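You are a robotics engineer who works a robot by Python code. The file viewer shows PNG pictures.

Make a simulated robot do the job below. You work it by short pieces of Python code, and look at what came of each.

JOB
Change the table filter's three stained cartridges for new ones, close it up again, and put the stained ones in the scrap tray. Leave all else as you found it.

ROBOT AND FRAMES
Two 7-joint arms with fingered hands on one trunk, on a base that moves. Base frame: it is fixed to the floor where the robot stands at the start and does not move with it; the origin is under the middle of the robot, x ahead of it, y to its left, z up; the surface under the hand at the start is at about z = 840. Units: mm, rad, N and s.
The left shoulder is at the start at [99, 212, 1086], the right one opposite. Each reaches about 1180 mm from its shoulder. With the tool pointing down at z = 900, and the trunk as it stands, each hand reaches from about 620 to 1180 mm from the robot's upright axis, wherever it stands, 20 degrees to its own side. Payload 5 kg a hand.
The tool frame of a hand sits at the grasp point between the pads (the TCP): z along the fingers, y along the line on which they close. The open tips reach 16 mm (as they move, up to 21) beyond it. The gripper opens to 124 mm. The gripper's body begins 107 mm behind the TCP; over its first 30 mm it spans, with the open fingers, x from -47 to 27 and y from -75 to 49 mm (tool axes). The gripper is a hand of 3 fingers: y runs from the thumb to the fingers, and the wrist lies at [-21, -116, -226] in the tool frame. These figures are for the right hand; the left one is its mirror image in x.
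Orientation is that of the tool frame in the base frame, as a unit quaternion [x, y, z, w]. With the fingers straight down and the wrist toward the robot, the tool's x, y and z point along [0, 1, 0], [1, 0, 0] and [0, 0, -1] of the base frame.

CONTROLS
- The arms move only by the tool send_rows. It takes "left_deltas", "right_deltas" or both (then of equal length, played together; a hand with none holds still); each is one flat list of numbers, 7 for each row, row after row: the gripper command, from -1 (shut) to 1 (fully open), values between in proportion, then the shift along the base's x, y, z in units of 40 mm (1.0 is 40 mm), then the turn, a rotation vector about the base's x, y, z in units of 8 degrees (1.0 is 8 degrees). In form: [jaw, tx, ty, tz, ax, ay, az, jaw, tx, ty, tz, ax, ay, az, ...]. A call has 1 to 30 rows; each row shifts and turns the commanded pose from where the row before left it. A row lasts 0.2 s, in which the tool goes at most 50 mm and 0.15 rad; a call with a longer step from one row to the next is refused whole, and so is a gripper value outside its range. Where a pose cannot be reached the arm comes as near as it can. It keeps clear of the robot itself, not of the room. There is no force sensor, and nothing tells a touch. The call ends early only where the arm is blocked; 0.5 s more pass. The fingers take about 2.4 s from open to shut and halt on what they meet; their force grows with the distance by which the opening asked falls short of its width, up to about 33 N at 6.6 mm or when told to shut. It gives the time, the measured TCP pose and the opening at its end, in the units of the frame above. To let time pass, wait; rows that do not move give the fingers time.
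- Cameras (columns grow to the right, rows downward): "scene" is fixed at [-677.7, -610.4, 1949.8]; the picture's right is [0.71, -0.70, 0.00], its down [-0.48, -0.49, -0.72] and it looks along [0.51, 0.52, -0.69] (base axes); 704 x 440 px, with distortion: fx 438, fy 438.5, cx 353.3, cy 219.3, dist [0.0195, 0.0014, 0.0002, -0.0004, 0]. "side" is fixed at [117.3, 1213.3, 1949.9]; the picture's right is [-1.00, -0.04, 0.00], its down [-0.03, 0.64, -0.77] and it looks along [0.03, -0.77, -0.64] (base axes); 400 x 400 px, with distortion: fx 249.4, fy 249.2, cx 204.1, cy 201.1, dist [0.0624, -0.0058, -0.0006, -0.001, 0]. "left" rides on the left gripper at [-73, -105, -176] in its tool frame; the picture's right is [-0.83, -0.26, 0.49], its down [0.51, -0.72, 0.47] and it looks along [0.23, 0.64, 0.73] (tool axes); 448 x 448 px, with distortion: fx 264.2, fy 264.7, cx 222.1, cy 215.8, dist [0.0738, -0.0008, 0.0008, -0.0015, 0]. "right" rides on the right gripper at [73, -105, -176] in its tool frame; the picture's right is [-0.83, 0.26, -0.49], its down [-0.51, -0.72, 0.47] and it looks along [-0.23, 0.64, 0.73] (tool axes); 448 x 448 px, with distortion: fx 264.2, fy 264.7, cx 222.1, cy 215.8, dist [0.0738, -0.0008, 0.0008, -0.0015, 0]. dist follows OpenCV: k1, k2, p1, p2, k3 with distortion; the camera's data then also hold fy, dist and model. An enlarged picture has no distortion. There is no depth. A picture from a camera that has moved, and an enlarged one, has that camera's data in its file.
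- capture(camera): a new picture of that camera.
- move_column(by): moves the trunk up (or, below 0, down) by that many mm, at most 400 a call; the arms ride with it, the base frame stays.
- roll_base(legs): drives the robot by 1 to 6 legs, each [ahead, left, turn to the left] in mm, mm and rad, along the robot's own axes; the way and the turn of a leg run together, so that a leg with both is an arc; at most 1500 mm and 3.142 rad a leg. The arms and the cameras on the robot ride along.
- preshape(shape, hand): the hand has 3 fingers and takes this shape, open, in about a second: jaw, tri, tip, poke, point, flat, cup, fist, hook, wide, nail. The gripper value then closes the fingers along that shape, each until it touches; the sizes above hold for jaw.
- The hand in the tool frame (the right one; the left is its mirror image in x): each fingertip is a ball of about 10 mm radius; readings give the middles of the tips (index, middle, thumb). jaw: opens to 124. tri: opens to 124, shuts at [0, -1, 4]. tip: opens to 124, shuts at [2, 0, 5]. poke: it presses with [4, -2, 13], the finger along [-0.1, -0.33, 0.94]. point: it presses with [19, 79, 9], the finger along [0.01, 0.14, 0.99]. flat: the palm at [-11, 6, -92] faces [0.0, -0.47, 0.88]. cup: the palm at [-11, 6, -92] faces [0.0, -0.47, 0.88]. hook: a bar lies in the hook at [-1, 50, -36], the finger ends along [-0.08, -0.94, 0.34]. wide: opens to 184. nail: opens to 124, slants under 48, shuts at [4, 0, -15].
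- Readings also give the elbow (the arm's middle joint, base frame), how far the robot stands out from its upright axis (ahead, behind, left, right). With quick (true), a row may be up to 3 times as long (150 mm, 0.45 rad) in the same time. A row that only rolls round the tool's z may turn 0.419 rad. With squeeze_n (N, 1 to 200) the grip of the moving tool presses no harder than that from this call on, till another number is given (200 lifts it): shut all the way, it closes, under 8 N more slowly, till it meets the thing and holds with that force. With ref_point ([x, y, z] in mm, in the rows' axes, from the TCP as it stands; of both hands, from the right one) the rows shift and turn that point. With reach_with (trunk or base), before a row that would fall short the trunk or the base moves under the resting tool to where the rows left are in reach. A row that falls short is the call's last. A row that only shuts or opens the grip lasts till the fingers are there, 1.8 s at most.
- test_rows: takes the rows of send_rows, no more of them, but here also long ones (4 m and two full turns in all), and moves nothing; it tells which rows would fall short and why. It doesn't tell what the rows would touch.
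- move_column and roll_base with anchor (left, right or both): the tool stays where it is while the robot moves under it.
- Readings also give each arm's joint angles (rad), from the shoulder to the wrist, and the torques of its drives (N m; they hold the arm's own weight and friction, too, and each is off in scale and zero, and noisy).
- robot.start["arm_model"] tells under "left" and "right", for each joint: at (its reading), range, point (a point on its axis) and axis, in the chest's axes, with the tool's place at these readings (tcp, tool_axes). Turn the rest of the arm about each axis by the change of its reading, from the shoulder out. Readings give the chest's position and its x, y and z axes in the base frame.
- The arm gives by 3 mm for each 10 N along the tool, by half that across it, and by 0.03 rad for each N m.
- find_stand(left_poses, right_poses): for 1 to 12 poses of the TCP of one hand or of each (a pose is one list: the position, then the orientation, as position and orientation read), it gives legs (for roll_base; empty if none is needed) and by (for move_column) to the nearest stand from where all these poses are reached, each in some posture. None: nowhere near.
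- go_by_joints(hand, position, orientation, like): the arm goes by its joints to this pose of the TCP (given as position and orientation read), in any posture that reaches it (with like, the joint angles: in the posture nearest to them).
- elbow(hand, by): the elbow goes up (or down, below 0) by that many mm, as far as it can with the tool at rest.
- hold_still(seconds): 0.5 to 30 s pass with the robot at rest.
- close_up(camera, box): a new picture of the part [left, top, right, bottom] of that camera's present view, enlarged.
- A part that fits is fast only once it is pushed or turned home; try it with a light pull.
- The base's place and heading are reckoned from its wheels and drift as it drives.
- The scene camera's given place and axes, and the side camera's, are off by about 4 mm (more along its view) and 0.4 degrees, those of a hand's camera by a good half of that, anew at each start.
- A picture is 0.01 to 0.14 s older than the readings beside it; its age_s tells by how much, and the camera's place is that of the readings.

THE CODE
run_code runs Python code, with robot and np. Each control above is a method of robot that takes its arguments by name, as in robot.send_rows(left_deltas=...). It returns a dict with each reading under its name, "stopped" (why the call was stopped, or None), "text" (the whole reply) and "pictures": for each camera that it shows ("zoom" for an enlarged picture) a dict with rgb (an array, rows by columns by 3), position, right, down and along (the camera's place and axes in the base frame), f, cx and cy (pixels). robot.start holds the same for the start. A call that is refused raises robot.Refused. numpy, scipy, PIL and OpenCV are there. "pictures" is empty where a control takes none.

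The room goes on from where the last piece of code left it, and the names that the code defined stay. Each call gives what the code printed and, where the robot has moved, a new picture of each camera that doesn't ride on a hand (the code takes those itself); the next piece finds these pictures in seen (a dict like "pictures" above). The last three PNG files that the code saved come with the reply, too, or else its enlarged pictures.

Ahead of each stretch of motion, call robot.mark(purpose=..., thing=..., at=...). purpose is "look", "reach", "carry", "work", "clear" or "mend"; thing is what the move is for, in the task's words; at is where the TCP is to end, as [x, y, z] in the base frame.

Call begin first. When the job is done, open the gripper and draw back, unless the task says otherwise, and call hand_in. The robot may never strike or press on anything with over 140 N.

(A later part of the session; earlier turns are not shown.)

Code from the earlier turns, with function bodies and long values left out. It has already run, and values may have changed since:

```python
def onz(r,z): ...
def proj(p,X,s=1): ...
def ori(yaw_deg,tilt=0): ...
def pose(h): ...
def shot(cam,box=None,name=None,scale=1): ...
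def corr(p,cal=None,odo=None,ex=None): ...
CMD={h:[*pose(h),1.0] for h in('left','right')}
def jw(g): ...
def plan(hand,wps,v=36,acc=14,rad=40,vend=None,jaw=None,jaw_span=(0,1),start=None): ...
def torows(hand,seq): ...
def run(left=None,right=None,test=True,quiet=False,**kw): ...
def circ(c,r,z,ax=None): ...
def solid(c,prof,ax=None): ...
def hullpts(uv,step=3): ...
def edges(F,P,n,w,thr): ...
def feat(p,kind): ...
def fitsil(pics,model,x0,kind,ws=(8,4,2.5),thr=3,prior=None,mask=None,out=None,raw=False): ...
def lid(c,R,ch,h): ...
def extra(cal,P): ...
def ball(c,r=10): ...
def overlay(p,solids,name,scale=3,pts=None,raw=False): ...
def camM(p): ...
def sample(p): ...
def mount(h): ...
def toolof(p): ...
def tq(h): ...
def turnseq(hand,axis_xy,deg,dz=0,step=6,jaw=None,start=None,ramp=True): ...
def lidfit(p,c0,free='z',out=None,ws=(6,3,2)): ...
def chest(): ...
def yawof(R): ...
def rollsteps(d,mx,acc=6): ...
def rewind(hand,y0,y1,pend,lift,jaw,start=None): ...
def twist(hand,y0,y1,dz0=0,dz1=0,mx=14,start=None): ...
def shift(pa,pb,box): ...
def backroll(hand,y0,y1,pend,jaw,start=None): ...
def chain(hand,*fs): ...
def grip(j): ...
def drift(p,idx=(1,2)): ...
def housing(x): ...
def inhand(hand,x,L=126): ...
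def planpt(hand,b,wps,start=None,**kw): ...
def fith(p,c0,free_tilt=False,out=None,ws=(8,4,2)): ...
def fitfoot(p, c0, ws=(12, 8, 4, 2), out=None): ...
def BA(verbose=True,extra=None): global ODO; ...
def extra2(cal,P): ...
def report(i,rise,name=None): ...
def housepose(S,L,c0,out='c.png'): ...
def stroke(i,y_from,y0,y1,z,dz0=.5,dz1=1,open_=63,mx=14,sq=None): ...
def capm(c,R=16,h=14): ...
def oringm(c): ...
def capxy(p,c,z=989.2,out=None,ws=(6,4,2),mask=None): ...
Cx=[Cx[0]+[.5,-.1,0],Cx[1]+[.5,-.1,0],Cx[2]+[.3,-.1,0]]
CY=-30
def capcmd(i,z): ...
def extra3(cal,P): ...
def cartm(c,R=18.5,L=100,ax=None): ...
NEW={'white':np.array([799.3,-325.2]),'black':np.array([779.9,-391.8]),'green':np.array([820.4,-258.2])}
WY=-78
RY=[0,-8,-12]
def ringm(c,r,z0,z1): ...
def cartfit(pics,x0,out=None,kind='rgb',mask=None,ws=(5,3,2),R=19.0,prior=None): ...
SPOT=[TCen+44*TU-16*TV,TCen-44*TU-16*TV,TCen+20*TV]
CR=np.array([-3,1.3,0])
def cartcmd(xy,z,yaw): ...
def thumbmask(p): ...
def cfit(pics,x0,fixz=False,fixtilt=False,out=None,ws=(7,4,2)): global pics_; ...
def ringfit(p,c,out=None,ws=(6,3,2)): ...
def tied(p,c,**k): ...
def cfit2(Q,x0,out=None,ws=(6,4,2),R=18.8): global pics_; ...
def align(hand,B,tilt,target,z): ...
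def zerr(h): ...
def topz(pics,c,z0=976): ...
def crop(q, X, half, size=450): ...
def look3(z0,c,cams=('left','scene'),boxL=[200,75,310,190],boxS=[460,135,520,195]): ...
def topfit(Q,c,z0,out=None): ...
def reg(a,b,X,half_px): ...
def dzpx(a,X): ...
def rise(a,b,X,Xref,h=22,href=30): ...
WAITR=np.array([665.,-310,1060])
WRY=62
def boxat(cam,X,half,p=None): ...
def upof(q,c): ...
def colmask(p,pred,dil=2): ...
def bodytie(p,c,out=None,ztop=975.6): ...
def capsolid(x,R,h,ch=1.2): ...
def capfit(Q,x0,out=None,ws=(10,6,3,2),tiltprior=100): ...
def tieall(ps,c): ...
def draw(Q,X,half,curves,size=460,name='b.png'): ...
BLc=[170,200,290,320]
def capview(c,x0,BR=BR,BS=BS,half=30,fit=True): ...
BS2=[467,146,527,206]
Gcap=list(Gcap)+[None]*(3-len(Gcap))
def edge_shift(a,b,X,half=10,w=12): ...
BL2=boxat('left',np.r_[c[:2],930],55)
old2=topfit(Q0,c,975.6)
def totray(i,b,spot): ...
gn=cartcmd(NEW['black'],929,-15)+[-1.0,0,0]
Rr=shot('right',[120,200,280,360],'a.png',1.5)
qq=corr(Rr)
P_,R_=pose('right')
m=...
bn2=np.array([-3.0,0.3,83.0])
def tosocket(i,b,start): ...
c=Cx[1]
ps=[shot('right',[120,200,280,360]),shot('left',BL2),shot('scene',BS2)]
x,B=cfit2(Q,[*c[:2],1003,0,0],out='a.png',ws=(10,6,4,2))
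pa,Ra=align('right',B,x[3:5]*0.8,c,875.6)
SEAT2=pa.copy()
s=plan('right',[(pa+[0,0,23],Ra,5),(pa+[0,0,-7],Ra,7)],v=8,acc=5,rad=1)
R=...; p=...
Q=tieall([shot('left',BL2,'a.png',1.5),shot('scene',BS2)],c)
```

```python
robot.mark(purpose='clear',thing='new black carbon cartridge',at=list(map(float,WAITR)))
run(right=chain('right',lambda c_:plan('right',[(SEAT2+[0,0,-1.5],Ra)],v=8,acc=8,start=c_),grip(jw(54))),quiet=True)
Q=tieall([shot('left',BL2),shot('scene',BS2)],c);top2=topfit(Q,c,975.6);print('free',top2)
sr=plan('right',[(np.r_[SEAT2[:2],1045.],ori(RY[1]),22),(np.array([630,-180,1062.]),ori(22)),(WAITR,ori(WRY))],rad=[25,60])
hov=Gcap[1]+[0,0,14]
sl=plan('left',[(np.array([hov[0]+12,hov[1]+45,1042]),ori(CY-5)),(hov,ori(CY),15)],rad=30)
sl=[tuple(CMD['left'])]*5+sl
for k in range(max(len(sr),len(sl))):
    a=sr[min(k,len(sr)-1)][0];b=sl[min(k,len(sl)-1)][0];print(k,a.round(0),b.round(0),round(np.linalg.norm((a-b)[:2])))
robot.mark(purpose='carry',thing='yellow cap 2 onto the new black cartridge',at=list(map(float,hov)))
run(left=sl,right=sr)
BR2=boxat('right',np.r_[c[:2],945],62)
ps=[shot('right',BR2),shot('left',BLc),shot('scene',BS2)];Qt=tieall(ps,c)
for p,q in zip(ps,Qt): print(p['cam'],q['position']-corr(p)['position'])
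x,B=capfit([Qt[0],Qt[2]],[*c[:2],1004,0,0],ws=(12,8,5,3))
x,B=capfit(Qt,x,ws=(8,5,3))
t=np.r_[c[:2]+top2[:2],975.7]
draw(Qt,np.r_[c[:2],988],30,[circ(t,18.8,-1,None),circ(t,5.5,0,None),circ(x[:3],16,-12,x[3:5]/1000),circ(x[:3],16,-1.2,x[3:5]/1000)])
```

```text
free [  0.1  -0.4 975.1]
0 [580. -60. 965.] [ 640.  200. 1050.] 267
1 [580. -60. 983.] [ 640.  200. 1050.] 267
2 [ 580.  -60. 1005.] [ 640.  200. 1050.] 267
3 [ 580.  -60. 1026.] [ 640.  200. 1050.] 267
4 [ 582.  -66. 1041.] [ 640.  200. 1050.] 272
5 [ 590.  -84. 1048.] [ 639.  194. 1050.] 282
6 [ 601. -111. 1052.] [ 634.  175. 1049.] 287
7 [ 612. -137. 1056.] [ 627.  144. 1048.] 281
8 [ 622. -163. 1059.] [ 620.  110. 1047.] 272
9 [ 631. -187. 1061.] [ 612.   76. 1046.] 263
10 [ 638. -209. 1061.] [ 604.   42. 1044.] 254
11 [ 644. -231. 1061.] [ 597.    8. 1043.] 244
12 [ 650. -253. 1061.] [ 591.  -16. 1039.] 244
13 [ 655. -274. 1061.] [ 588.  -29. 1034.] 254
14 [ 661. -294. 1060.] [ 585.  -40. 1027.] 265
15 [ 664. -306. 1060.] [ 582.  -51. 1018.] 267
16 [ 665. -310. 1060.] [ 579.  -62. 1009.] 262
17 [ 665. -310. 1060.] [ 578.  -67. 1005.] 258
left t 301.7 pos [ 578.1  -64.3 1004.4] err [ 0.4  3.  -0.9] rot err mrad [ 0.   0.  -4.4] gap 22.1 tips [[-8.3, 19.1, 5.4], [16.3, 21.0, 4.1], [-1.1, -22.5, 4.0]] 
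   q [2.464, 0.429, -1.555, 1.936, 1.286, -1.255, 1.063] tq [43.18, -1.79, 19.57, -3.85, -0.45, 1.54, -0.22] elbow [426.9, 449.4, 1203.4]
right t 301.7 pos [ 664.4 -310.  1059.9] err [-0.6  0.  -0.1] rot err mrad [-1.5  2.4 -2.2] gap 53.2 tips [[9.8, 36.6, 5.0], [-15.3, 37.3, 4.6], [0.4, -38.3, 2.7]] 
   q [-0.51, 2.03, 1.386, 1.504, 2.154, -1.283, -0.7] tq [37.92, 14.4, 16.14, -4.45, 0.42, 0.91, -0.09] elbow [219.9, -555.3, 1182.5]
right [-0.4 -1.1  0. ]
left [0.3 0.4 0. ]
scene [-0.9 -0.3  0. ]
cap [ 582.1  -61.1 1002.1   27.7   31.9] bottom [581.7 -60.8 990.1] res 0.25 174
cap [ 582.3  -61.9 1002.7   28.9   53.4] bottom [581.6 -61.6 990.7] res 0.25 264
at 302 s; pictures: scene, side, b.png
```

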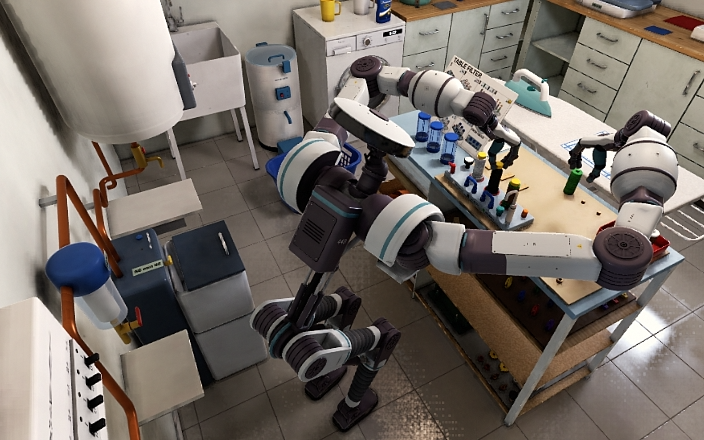

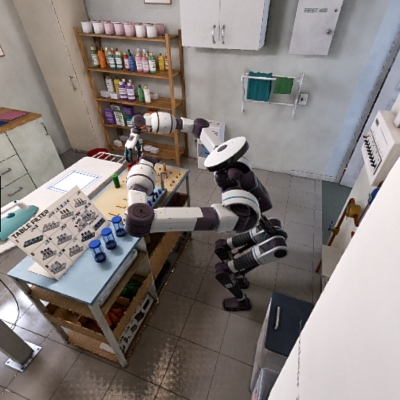

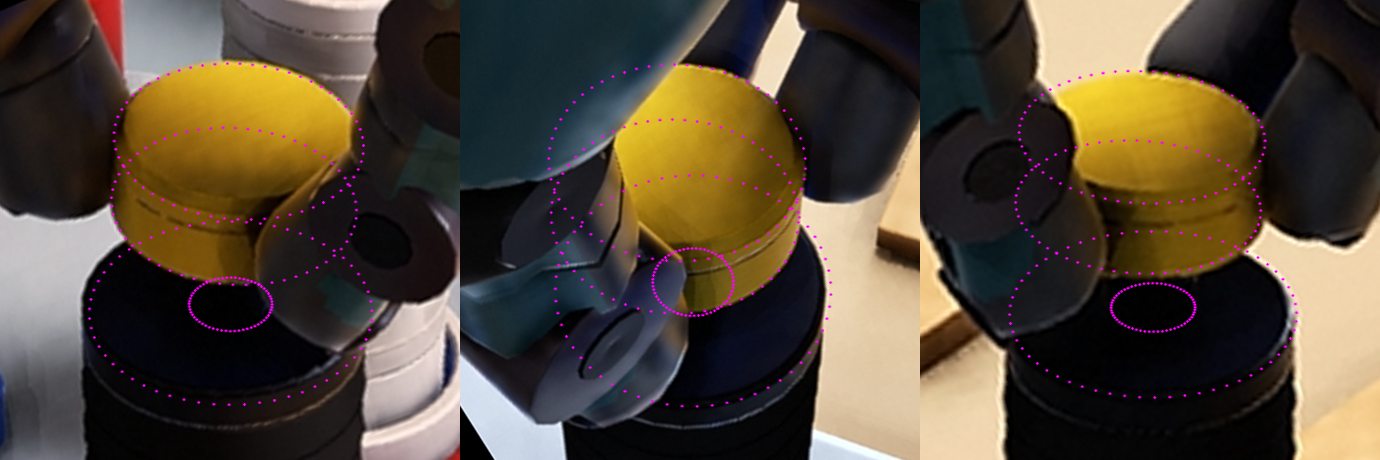

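```python
T2=np.array([580.2,-63.8])
pa,Ra=align('left',B,x[3:5]*0.8,T2+[0,1.0],985.5)
run(left=plan('left',[(pa,Ra)],v=4,acc=4))
ps=[shot('right',BR2),shot('left',BLc),shot('scene',BS2)];Qt=tieall(ps,c)
for p,q in zip(ps,Qt): print(p['cam'],q['position']-corr(p)['position'])
x,B=capfit([Qt[0],Qt[2]],[*T2,997.5,0,0],ws=(12,8,5,3))
x,B=capfit(Qt,x,ws=(8,5,3))
t=np.r_[T2,976]
draw(Qt,np.r_[c[:2],985],30,[circ(t,18.8,-1,None),circ(x[:3],16,-12,x[3:5]/1000),circ(x[:3],16,-1.2,x[3:5]/1000)])
```

```text
left t 302.9 pos [ 578.1  -66.6 1000.2] err [2.4 1.6 0.2] rot err mrad [-2.4  7.1 -4.6] gap 22.1 tips [[-8.3, 19.1, 5.4], [16.4, 21.7, 3.5], [0.5, -22.6, 4.7]] 
   q [2.454, 0.442, -1.559, 1.969, 1.227, -1.237, 1.101] tq [44.99, -3.12, 18.93, -4.58, -0.5, 1.74, -0.33] elbow [426.8, 454.7, 1202.4]
right [-0.3 -0.9  0. ]
left [0.7 0.9 0. ]
scene [-0.9 -0.4  0. ]
cap [581.3 -61.6 997.3   0.8   3.7] bottom [581.2 -61.5 985.3] res 0.25 166
cap [581.5 -62.7 998.2   0.6  27.4] bottom [581.2 -62.7 986.2] res 0.33 257
at 303 s; pictures: scene, side, b.png
```

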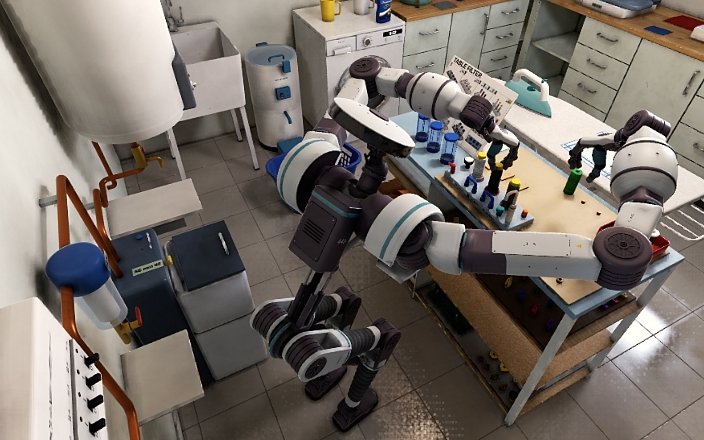

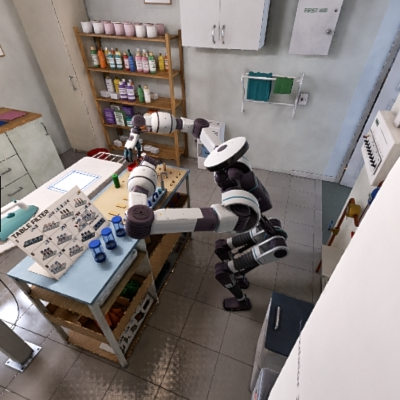

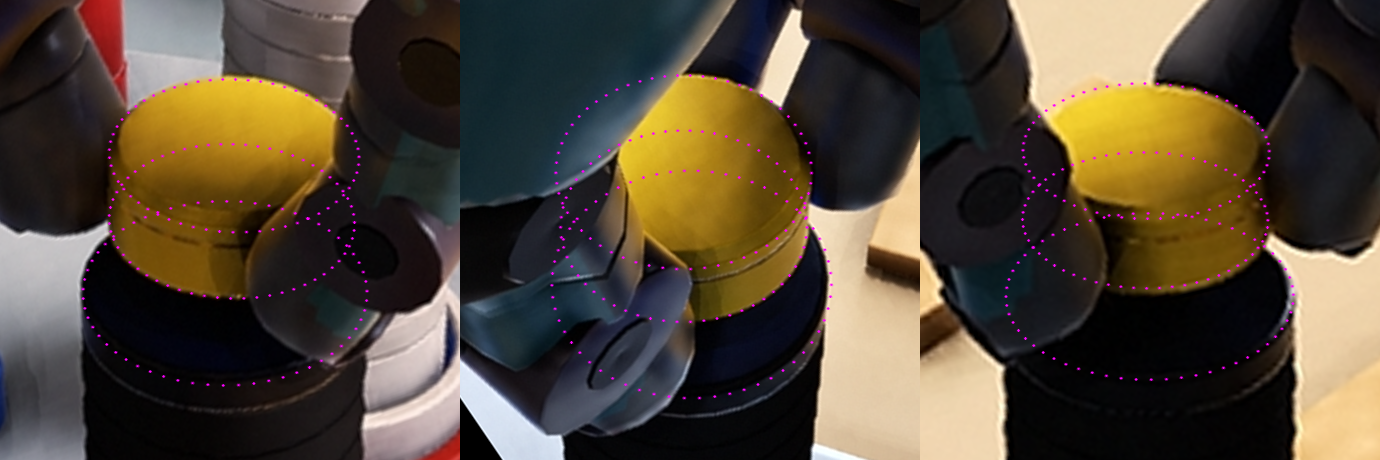

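```python
p,R,j=CMD['left'];pc=p+[-1.0,-1.1,0]
s=[(pc+[0,0,-1.5],R,j),(pc+[0,0,-4.5],R,j),(pc+[0,0,-7.5],R,j),(pc+[0,0,-9],R,j)]
robot.mark(purpose='carry',thing='yellow cap 2 onto the new black cartridge',at=list(map(float,s[-1][0])))
run(left=s)
ps=[shot('right',BR2),shot('scene',BS2)];Qt=tieall(ps,c)
x,B=capfit(Qt,[*T2,990,0,0],ws=(12,8,5,3))
draw(Qt,np.r_[c[:2],985],30,[circ(x[:3],16,-12,x[3:5]/1000),circ(x[:3],16,-1.2,x[3:5]/1000)],size=600)
```

```text
left t 304.0 pos [576.1 -68.2 990.4] err [ 1.4  1.1 -0.6] rot err mrad [-1.2  0.9 -1.7] gap 22.1 tips [[-8.3, 19.1, 5.4], [16.4, 21.7, 3.5], [0.1, -23.1, 3.7]] 
   q [2.443, 0.44, -1.566, 1.979, 1.203, -1.236, 1.115] tq [44.83, -2.49, 17.98, -3.56, -0.47, 1.38, -0.16] elbow [432.1, 453.5, 1197.0]
cap [579.6 -63.6 989.2  -5.9 -12. ] bottom [579.7 -63.7 977.2] res 0.25 156
at 304 s; pictures: scene, side, b.png
```

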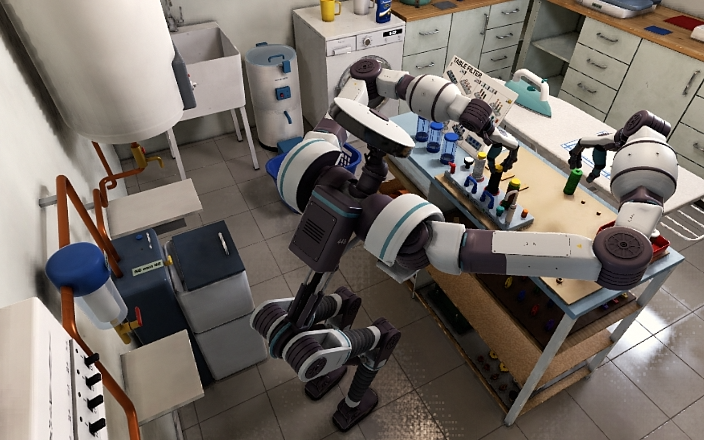

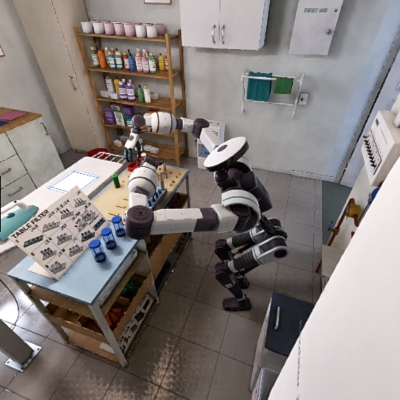

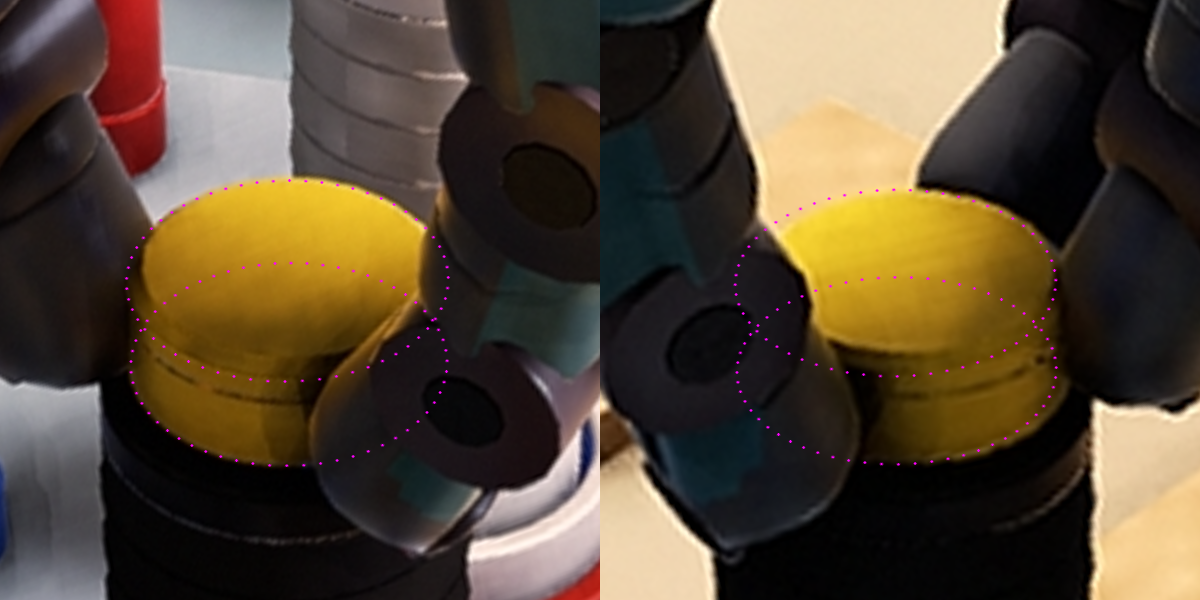

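```python
c=Cx[2]
BR3=boxat('right',np.r_[c[:2],935],62);BS3=[478,157,538,217]
ps=[shot('right',BR3),shot('scene',BS3)]
Qc=[corr(p) for p in ps]
x3,m,n=fitsil(Qc,lambda x,_:[capsolid(np.r_[x[:3],0,0],16,12)],[*c[:2],989],'rgb',ws=(10,6,3,2),raw=True);print('cap3',x3,x3[:2]-c[:2],m,'ring',ringfit(ps[0],c)-c[:2])
g=Gcap[1]-Cx[1]+Cx[2]+[-0.3,-0.5,0];Gcap[2]=g;print(g)
robot.mark(purpose='reach',thing='yellow cap 3',at=list(map(float,g)))
p,R,j=CMD['left']
s=chain('left',grip(jw(46)),lambda c_:plan('left',[(np.r_[p[:2],1022],ori(CY)),(np.r_[g[:2],1022],ori(CY)),(g,ori(CY),12)],v=24,acc=10,rad=14,start=c_))
run(left=s)
ps=[shot('right',BR3,'a.png',1.5),shot('left',BLc),shot('scene',BS3,'c.png',1.5)]
Qt=[corr(p) for p in ps]
P_,R_=pose('left')
draw(Qt,np.r_[c[:2],983],45,[circ(np.r_[c[:2],988.8],16,-12,None),circ(np.r_[c[:2],988.8],16,-1.2,None)])
x,B=capfit([Qt[1]],[*c[:2],988.9,0,0],tiltprior=.01)
Xl=onz(Qt[1],proj(Qt[1],x[:3])[0],988.9) if False else x[:3]+(x[:3]-Qt[1]['position'])*(988.9-x[2])/(x[2]-Qt[1]['position'][2])
print('cap in tool',R_.inv().apply(Xl-P_))
x2,m,n=fitsil([corr(shot('right',BR2)),Qt[2]],lambda x,_:[capsolid(np.r_[x[:3],0,0],16,12)],[*Cx[1][:2],989],'rgb',ws=(8,5,3,2),raw=True);print('cap2',x2)
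```

```text
cap3 [ 553.5 -148.5  989.3] [-0.7  0.9] 0.255170449006755 ring [-0.3  0.5]
[ 550.7 -153.7  991.3]
left t 307.6 pos [ 550.5 -154.   989.3] err [-0.2 -0.3 -2. ] rot err mrad [ 2.7 -0.7 -4.4] gap 43.9 tips [[-9.7, 32.4, 4.9], [15.8, 32.8, 5.8], [0.4, -34.1, 4.2]] 
   q [2.47, 0.25, -1.566, 1.876, 1.244, -1.285, 1.187] tq [44.79, -0.82, 19.57, -4.03, -0.51, 1.57, -0.11] elbow [448.4, 367.8, 1210.3]
cap [ 554.6 -149.5  987.9   -0.    -0. ] bottom [ 554.6 -149.5  975.9] res 0.23 114
cap in tool [5.5 0.7 0.4]
cap2 [583.1 -63.2 986.7]
at 308 s; pictures: scene, side, a.png, c.png, b.png
```

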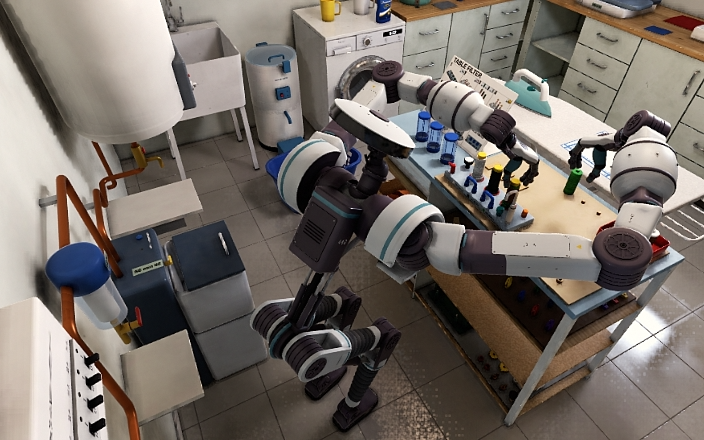

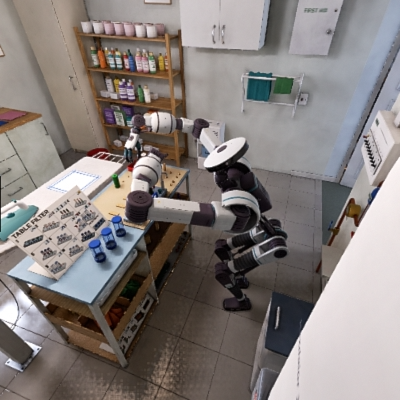

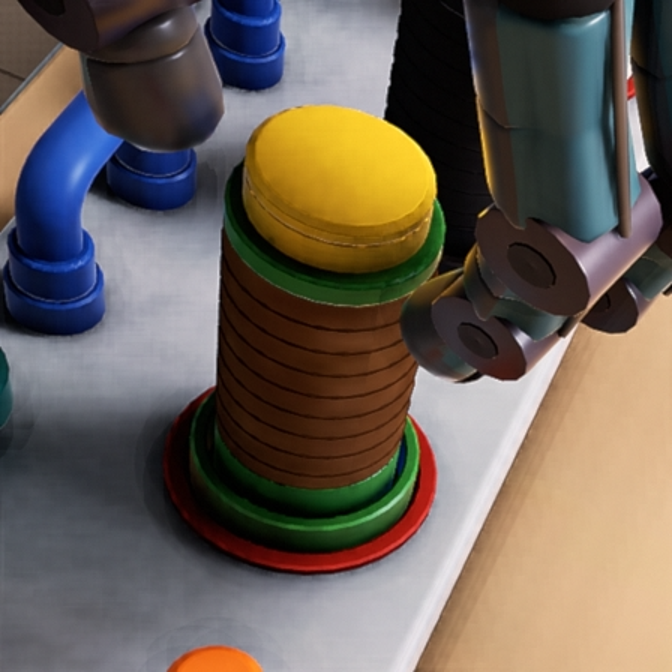

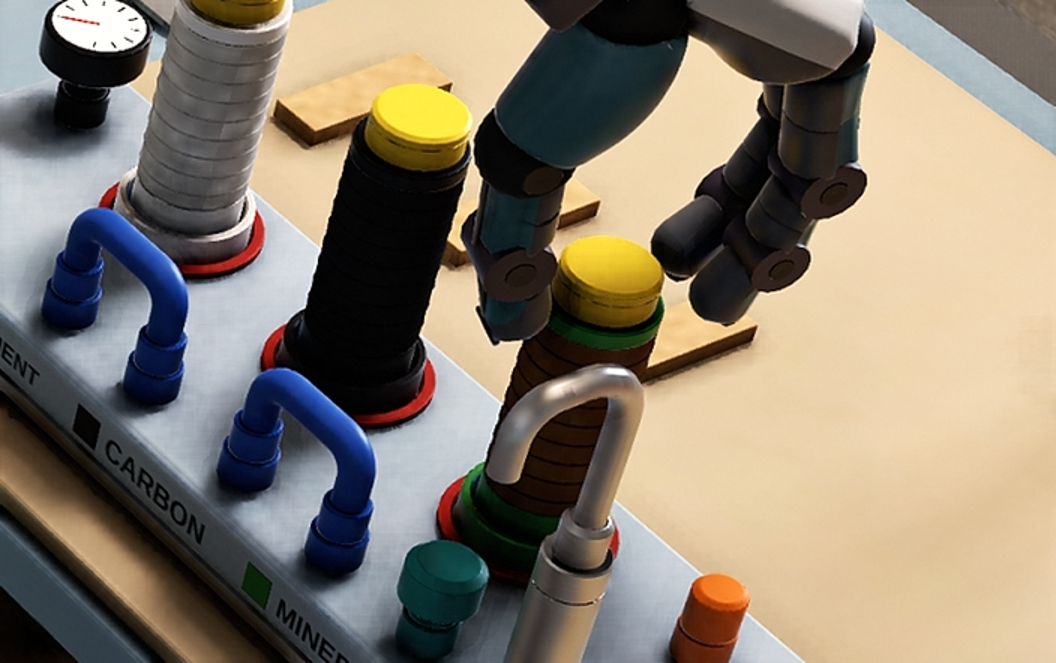

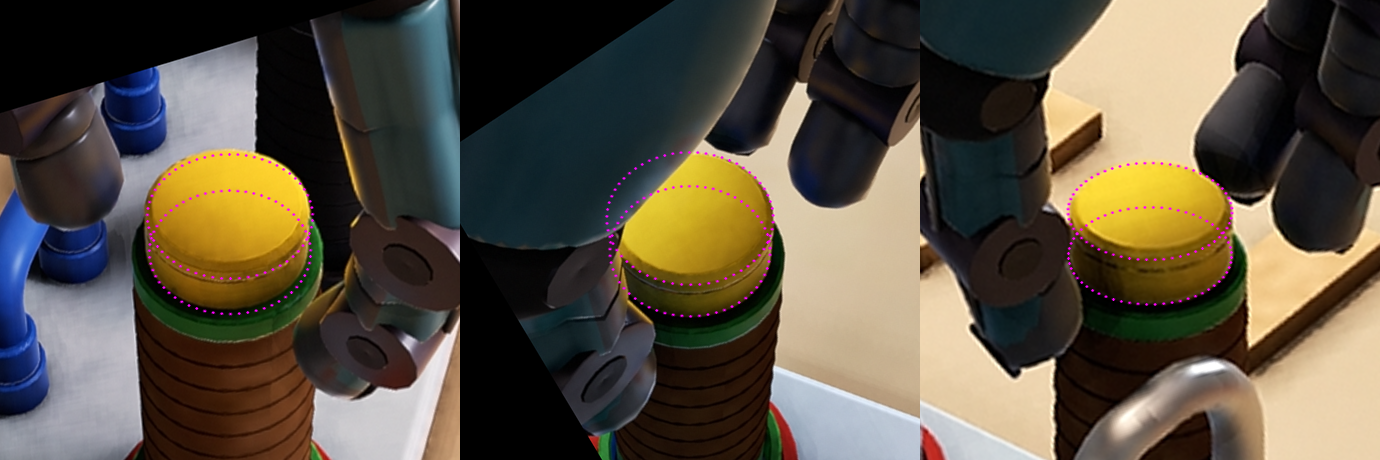

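```python
g=g+np.r_[ori(CY).apply([1.0,0,0])[:2],1.6];Gcap[2]=g.copy()
WAIT3=np.array([612.,115,1050])
robot.mark(purpose='work',thing='yellow cap 3: take off',at=list(map(float,WAIT3)))
run(left=chain('left',lambda c_:[(g,ori(CY),c_[2])],grip(-1)),squeeze_n=14)
p,R,j=CMD['left']
sl=plan('left',[(np.r_[p[:2],1035],R,12),(np.array([580.,-50,1050]),ori(-48)),(WAIT3,ori(WY))],rad=[20,50],acc=12)
gr=cartcmd(Cx[2],959,RY[2])+[0.4,-0.6,0];print(gr)
sr=plan('right',[(np.array([612.,-215,1052]),ori(15)),(np.r_[gr[:2],1035],ori(RY[2])),(gr,ori(RY[2]),16)],rad=[40,28])
sr=[tuple(CMD['right'])]*7+sr
for k in range(max(len(sr),len(sl))):
    a=sr[min(k,len(sr)-1)][0];b=sl[min(k,len(sl)-1)][0];print(k,a.round(0),b.round(0),round(np.linalg.norm((a-b)[:2])))
print(robot.test_rows(left_deltas=sum(torows('left',sl+[sl[-1]]*(len(sr)-len(sl))),[]),right_deltas=sum(torows('right',sr),[]))['text'])
print([ (round(j['range'][0],2),round(j['range'][1],2)) for j in robot.start['arm_model']['right']['joints']] if 'joints' in robot.start['arm_model']['right'] else robot.start['arm_model']['right'].keys())
Rz=shot('right',BR3,'a.png',1.5)
```

```text
left t 309.1 pos [ 551.7 -151.9  991.3] err [ 0.5  0.9 -1.6] rot err mrad [-0.7 -2.7 -2.7] gap 24.7 tips [[-9.0, 22.5, 4.8], [16.3, 22.3, 3.0], [0.8, -21.5, 3.1]] 
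   q [2.471, 0.251, -1.564, 1.874, 1.248, -1.286, 1.183] tq [43.74, -1.06, 19.89, -3.99, -0.46, 1.36, -0.2] elbow [448.6, 366.3, 1212.4]
[ 553.2 -147.1  958.4]
0 [ 665. -310. 1060.] [ 551. -153.  999.] 194
1 [ 665. -310. 1060.] [ 551. -153. 1011.] 194
2 [ 665. -310. 1060.] [ 551. -152. 1022.] 194
3 [ 665. -310. 1060.] [ 552. -148. 1030.] 197
4 [ 665. -310. 1060.] [ 556. -137. 1037.] 205
5 [ 665. -310. 1060.] [ 563. -109. 1041.] 225
6 [ 665. -310. 1060.] [ 573.  -76. 1046.] 252
7 [ 664. -307. 1060.] [ 581.  -41. 1049.] 279
8 [ 659. -299. 1059.] [ 588.   -7. 1050.] 301
9 [ 652. -287. 1058.] [ 595.   28. 1050.] 320
10 [ 644. -273. 1057.] [ 602.   63. 1050.] 339
11 [ 637. -259. 1056.] [ 608.   92. 1050.] 352
12 [ 629. -245. 1055.] [ 611.  109. 1050.] 355
13 [ 621. -232. 1053.] [ 612.  115. 1050.] 347
14 [ 612. -217. 1052.] [ 612.  115. 1050.] 332
15 [ 600. -202. 1049.] [ 612.  115. 1050.] 317
16 [ 586. -185. 1044.] [ 612.  115. 1050.] 301
17 [ 571. -168. 1040.] [ 612.  115. 1050.] 286
18 [ 559. -154. 1034.] [ 612.  115. 1050.] 274
19 [ 555. -149. 1025.] [ 612.  115. 1050.] 270
20 [ 553. -147. 1012.] [ 612.  115. 1050.] 269
21 [ 553. -147.  997.] [ 612.  115. 1050.] 269
22 [ 553. -147.  981.] [ 612.  115. 1050.] 269
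23 [ 553. -147.  965.] [ 612.  115. 1050.] 269
24 [ 553. -147.  958.] [ 612.  115. 1050.] 269
every row is in reach
left fingertips at the last pose, as now bent (base frame): [[609.0, 92.0, 1045.0], [633.0, 97.0, 1046.0], [608.0, 136.0, 1047.0]]
right fingertips at the last pose, as now bent (base frame): [[591.0, -145.0, 953.0], [586.0, -170.0, 953.0], [516.0, -139.0, 955.0]]
dict_keys(['at', 'range', 'point', 'axis', 'slides', 'tcp', 'tool_axes'])
at 309 s; pictures: scene, side, a.png
```

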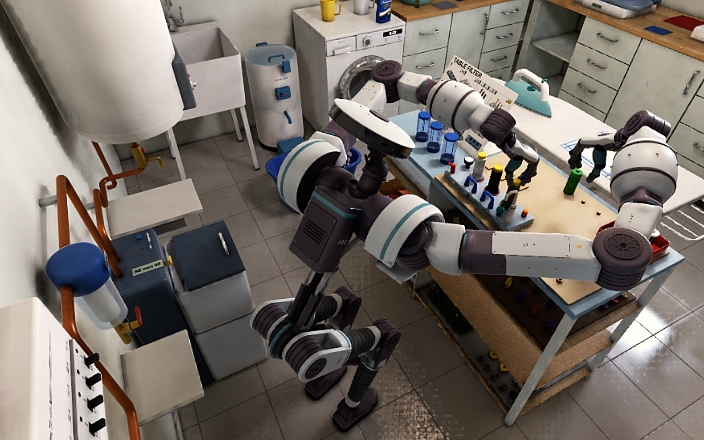

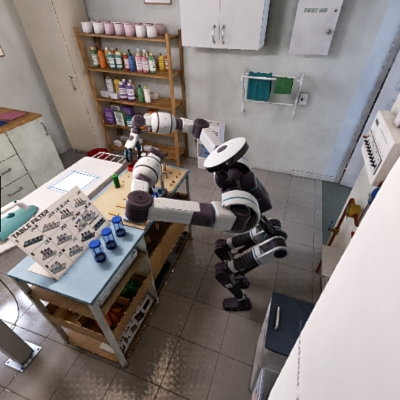

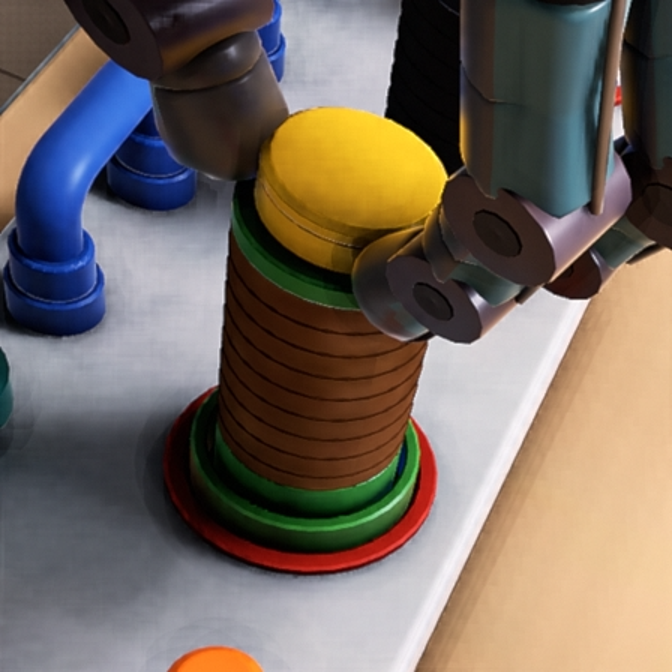

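```python
robot.mark(purpose='reach',thing='stained mineral cartridge (cap 3 is held aside)',at=list(map(float,gr)))
run(left=sl,right=sr)
Rr=shot('right',[120,200,280,360],'a.png',1.5)
BL3=boxat('left',np.r_[c[:2],935],55)
L=shot('left',BL3,'b.png',1.5)
S=shot('scene',BS3,'c.png',1.5)
Q0=tieall([L,Rr],c);old3=topfit(Q0,c,975.6);print('old top',old3)
P_,R_=pose('right');print(R_.inv().apply(np.r_[c[:2]+old3[:2],960]-P_),CR)
```

```text
left t 314.6 pos [ 612.7  114.8 1048.8] err [ 0.7 -0.2 -1.2] rot err mrad [-2.4  3.8 -1.2] gap 25.5 tips [[-7.8, 21.6, 3.8], [15.5, 22.8, 5.0], [0.8, -21.5, 3.1]] 
   q [2.302, 0.731, -1.304, 1.745, 1.911, -1.271, -0.316] tq [43.58, -5.23, 19.61, -0.96, 1.21, 1.82, -0.22] elbow [368.4, 577.6, 1134.5]
right t 314.6 pos [ 554.1 -147.6  958.7] err [ 0.9 -0.5  0.3] rot err mrad [-2.8  0.3 -0.3] gap 53.2 tips [[9.8, 36.6, 5.0], [-15.3, 37.3, 4.6], [0.4, -38.3, 2.7]] 
   q [-0.354, 2.11, 1.147, 2.276, 1.201, -1.363, 1.485] tq [31.63, 11.94, 13.49, -6.03, -1.14, 0.49, -0.21] elbow [235.5, -534.2, 1223.7]
old top [  0.4   0.  976.3]
[-1.7  0.8 -1.3] [-3.   1.3  0. ]
at 315 s; pictures: scene, side, a.png, b.png, c.png
```

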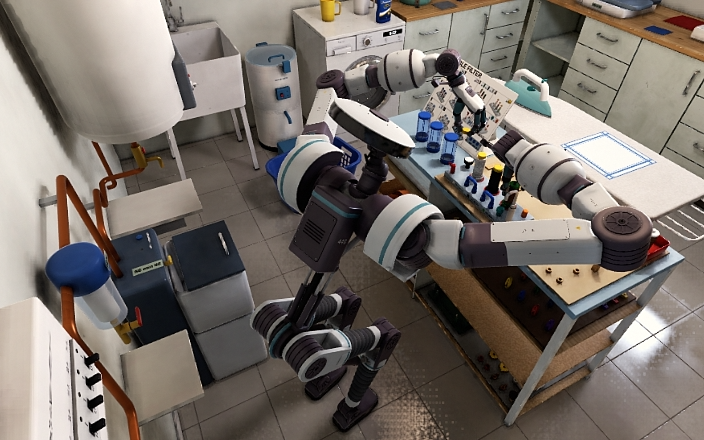

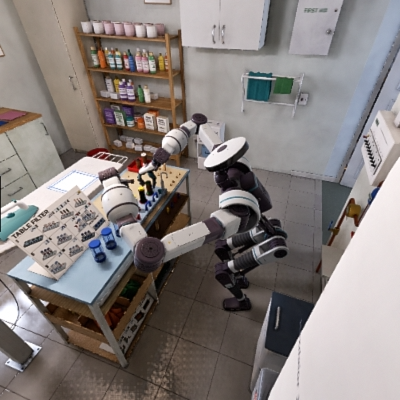

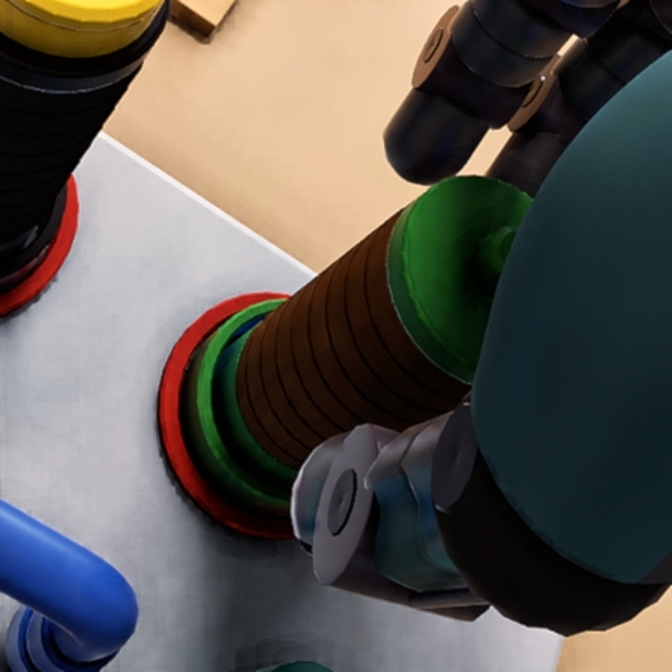

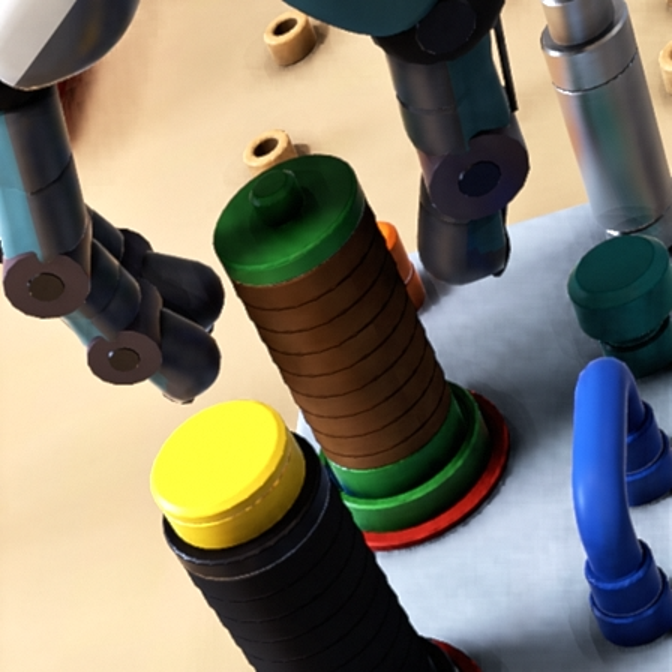

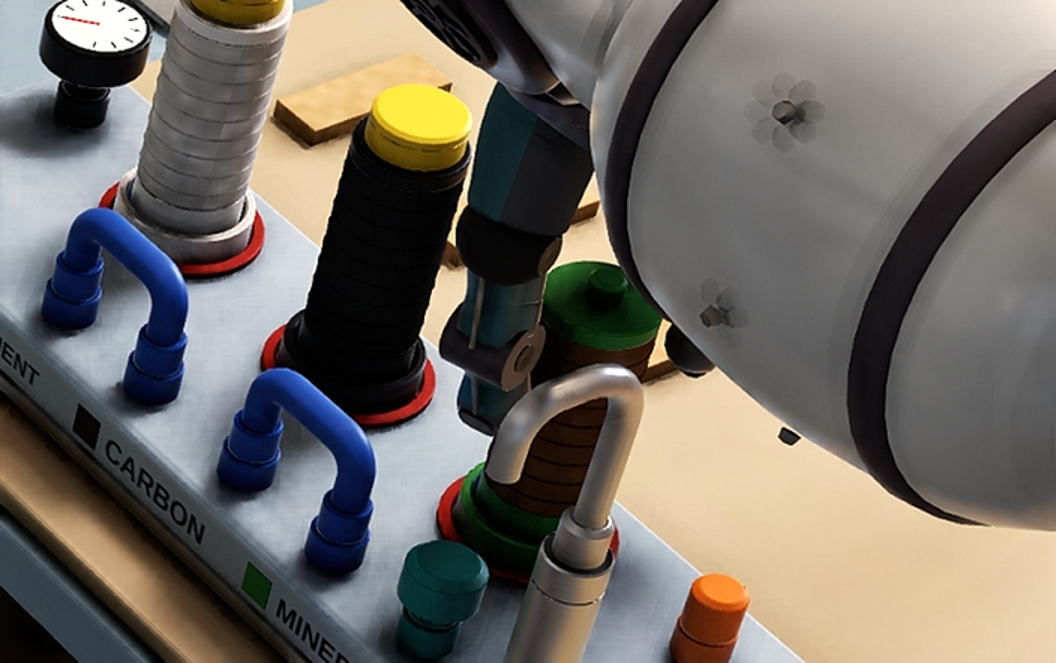

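```python
b3=np.array([-2.6,0.3,82.8])
def totray3(start):
    R0_=start[1];B0=start[0]+R0_.apply(b3)
    wps=[(np.r_[B0[:2],928],R0_,14),(np.array([B0[0]+75,B0[1]-35,950]),ori(-15)),(np.array([722.,-420,978]),ori(-17)),(np.r_[SPOT[2],978],ori(-17),28),(np.r_[SPOT[2],955],ori(-17),12)]
    return planpt('right',b3,wps,rad=[18,45,60,16],start=start)
s=chain('right',grip(-1),totray3)
for p,R,j in s: print((p+R.apply(b3)).round(0),end=' ')
robot.mark(purpose='carry',thing='stained mineral cartridge to the scrap tray',at=[730.,-532.,930.])
run(right=s,squeeze_n=22)
Rr=shot('right',[60,170,320,430],'a.png',2)
sd=shot('side',boxat('side',np.r_[SPOT[2],920],26),'b.png',2)
lf=shot('left',boxat('left',np.r_[SPOT[2],940],40),'c.png',2)
```

```text
[ 553. -150.  876.] [ 553. -150.  883.] [ 553. -150.  897.] [ 553. -150.  911.] [ 556. -151.  922.] [ 566. -156.  932.] [ 593. -168.  940.] [ 620. -188.  948.] [ 640. -215.  953.] [ 653. -248.  957.] [ 666. -281.  961.] [ 680. -314.  965.] [ 693. -347.  969.] [ 706. -381.  973.] [ 716. -414.  976.] [ 722. -441.  977.] [ 725. -469.  978.] [ 727. -497.  978.] [ 729. -523.  978.] [ 730. -533.  972.] [ 730. -535.  962.] [ 730. -535.  955.] right t 320.3 pos [ 730.7 -534.3 1038.9] err [ 0.1 -2.   1.1] rot err mrad [-2.8  0.4 -7.1] gap 28.8 tips [[9.1, 22.2, 3.7], [-15.5, 23.3, 5.0], [1.6, -25.5, 3.8]] 
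   q [-0.356, 1.958, 1.147, 1.415, 1.436, -1.162, 0.546] tq [35.32, 23.07, 16.61, -4.15, -0.61, 1.25, -0.07] elbow [179.5, -570.3, 1189.7]
at 320 s; pictures: scene, side, a.png, b.png, c.png
```

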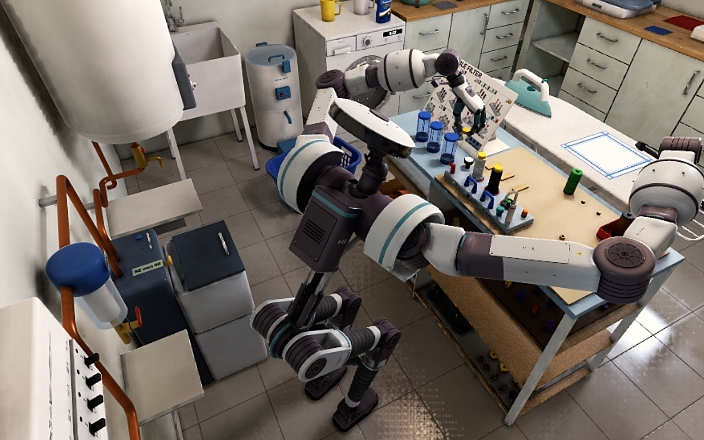

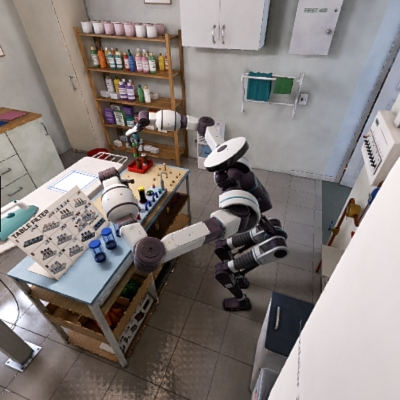

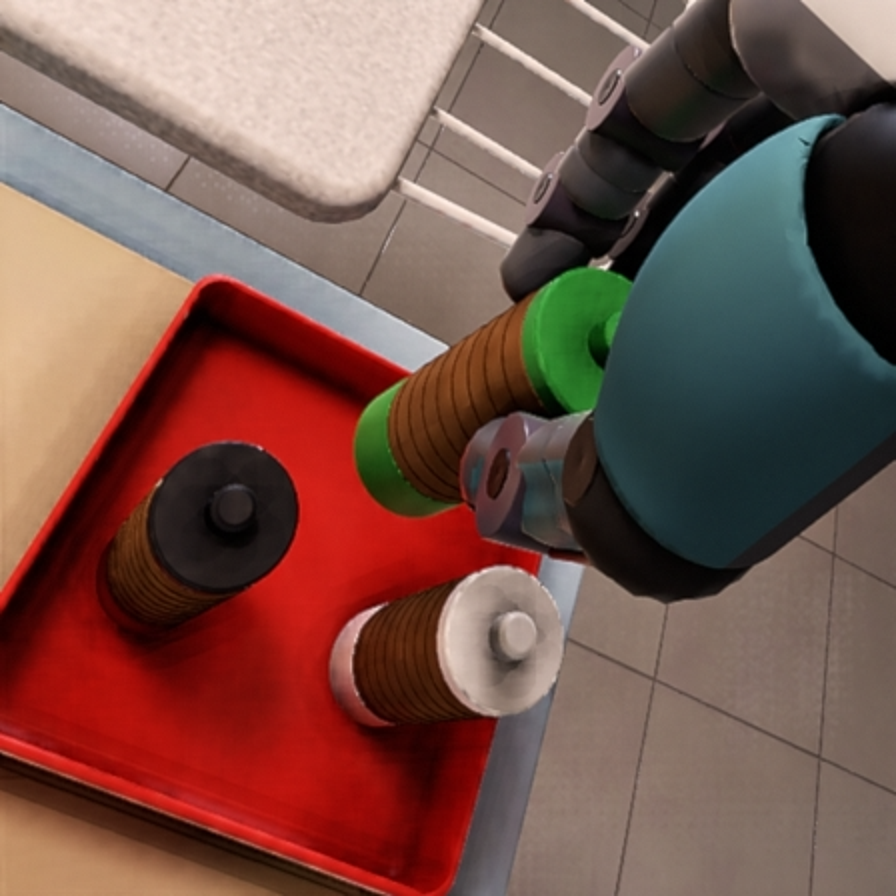

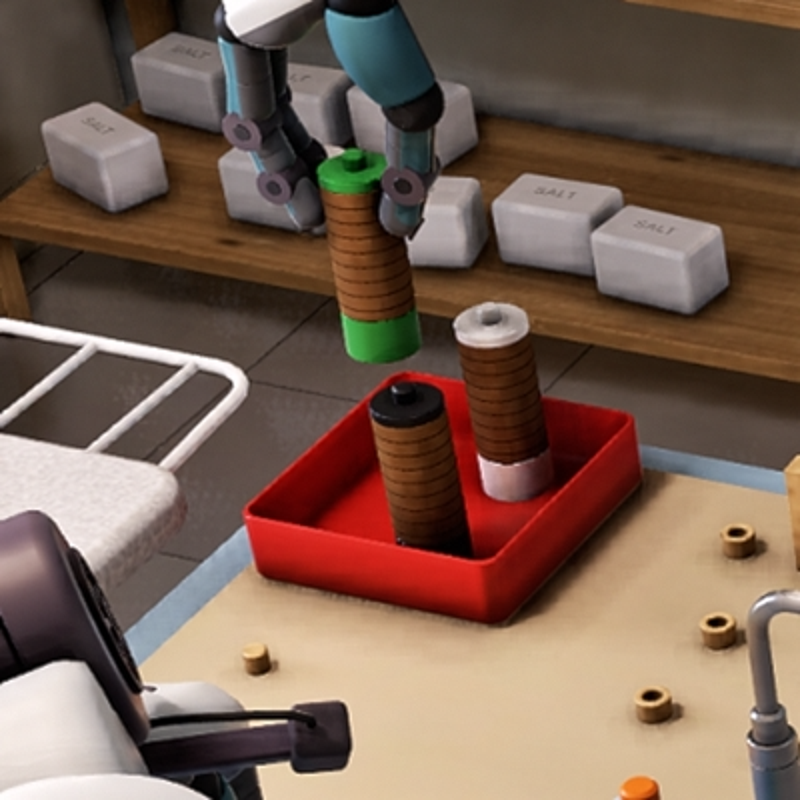

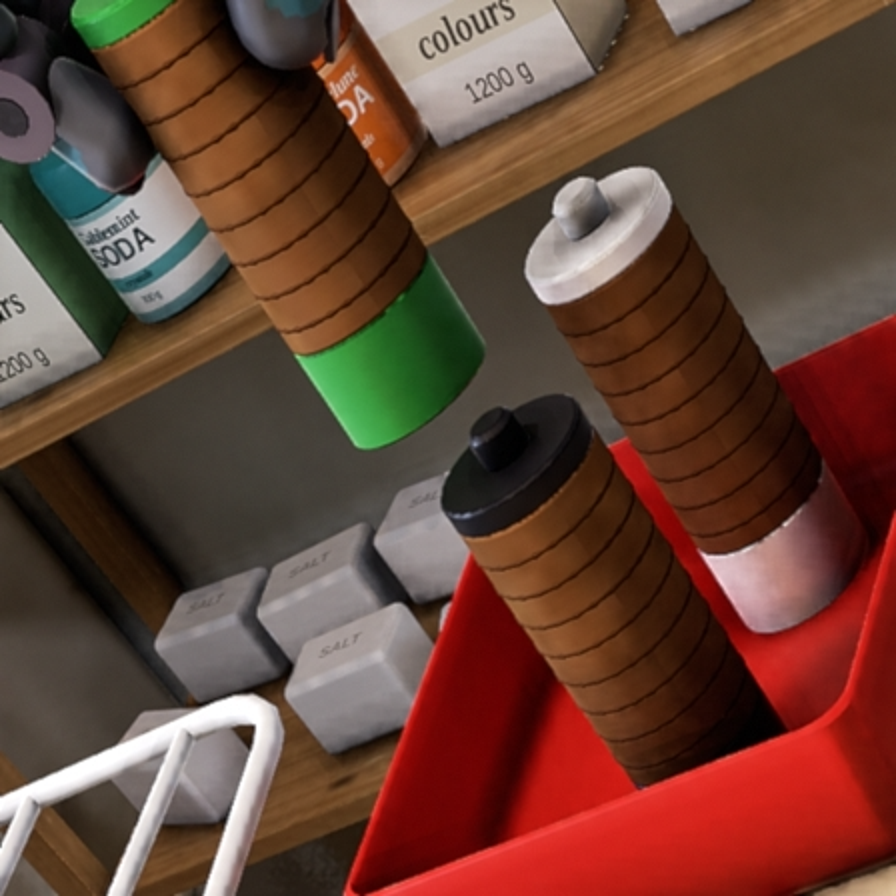

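```python
qq=corr(Rr);P_,R_=pose('right')
def px2w(q,u,v,z,s=1):
    u=(u+.5)/s-.5;v=(v+.5)/s-.5
    d=q['along']+(u-q['cx'])/q['f']*q['right']+(v-q['cy'])/q['f']*q['down'];return q['position']+d*(z-q['position'][2])/d[2]
for nm,(u,v) in dict(black=(224,516),white=(500,641)).items():
    X=px2w(qq,u,v,948,2);print(nm,X.round(1),'tool',R_.inv().apply(X-P_).round(1))
e=np.array([np.cos(np.radians(-17)),np.sin(np.radians(-17))])
for u,v,z in [(300,322,874),(380,360,874),(540,600,874),(215,280,874),(330,385,848),(260,350,848)]:
    X=px2w(qq,u,v,z,2);print(X.round(1),'along',round((X[:2]-SPOT[2])@e,1))
```

```text
black [ 707.4 -484.3  948. ] tool [ 41.  -37.2  90.8]
white [ 682.2 -567.   948. ] tool [-45.5 -36.5  91. ]
[ 796.4 -513.4  874. ] along 57.1
[ 787.5 -547.1  874. ] along 58.4
[ 705.4 -620.8  874. ] along 1.5
[ 806.  -479.3  874. ] along 56.3
[ 783.2 -535.8  848. ] along 51.0
[ 792.3 -505.6  848. ] along 50.9
at 320 s; pictures: none, as the robot has not moved
```

```python
s=planpt('right',b3,[(np.r_[SPOT[2]+[0.3,0.3],858],ori(-17),22),(np.r_[SPOT[2]+[0.3,0.3],846.5],ori(-17),6)],rad=1,acc=10)
run(right=s)
sd=shot('side',boxat('side',np.r_[SPOT[2],900],26),'b.png',2)
```

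```text
right t 322.3 pos [ 731.6 -530.4  936.7] err [0.7 1.6 7.4] rot err mrad [-0.8 -5.6 -4.3] gap 29.7 tips [[9.4, 20.9, 3.9], [-15.5, 23.3, 5.0], [0.1, -26.4, 2.4]] 
   q [-0.483, 1.916, 1.112, 1.48, 1.36, -1.005, 0.632] tq [25.7, 13.71, 9.33, -3.68, -0.21, -0.22, -0.33] elbow [174.1, -578.8, 1157.3]
at 322 s; pictures: scene, side, b.png
```

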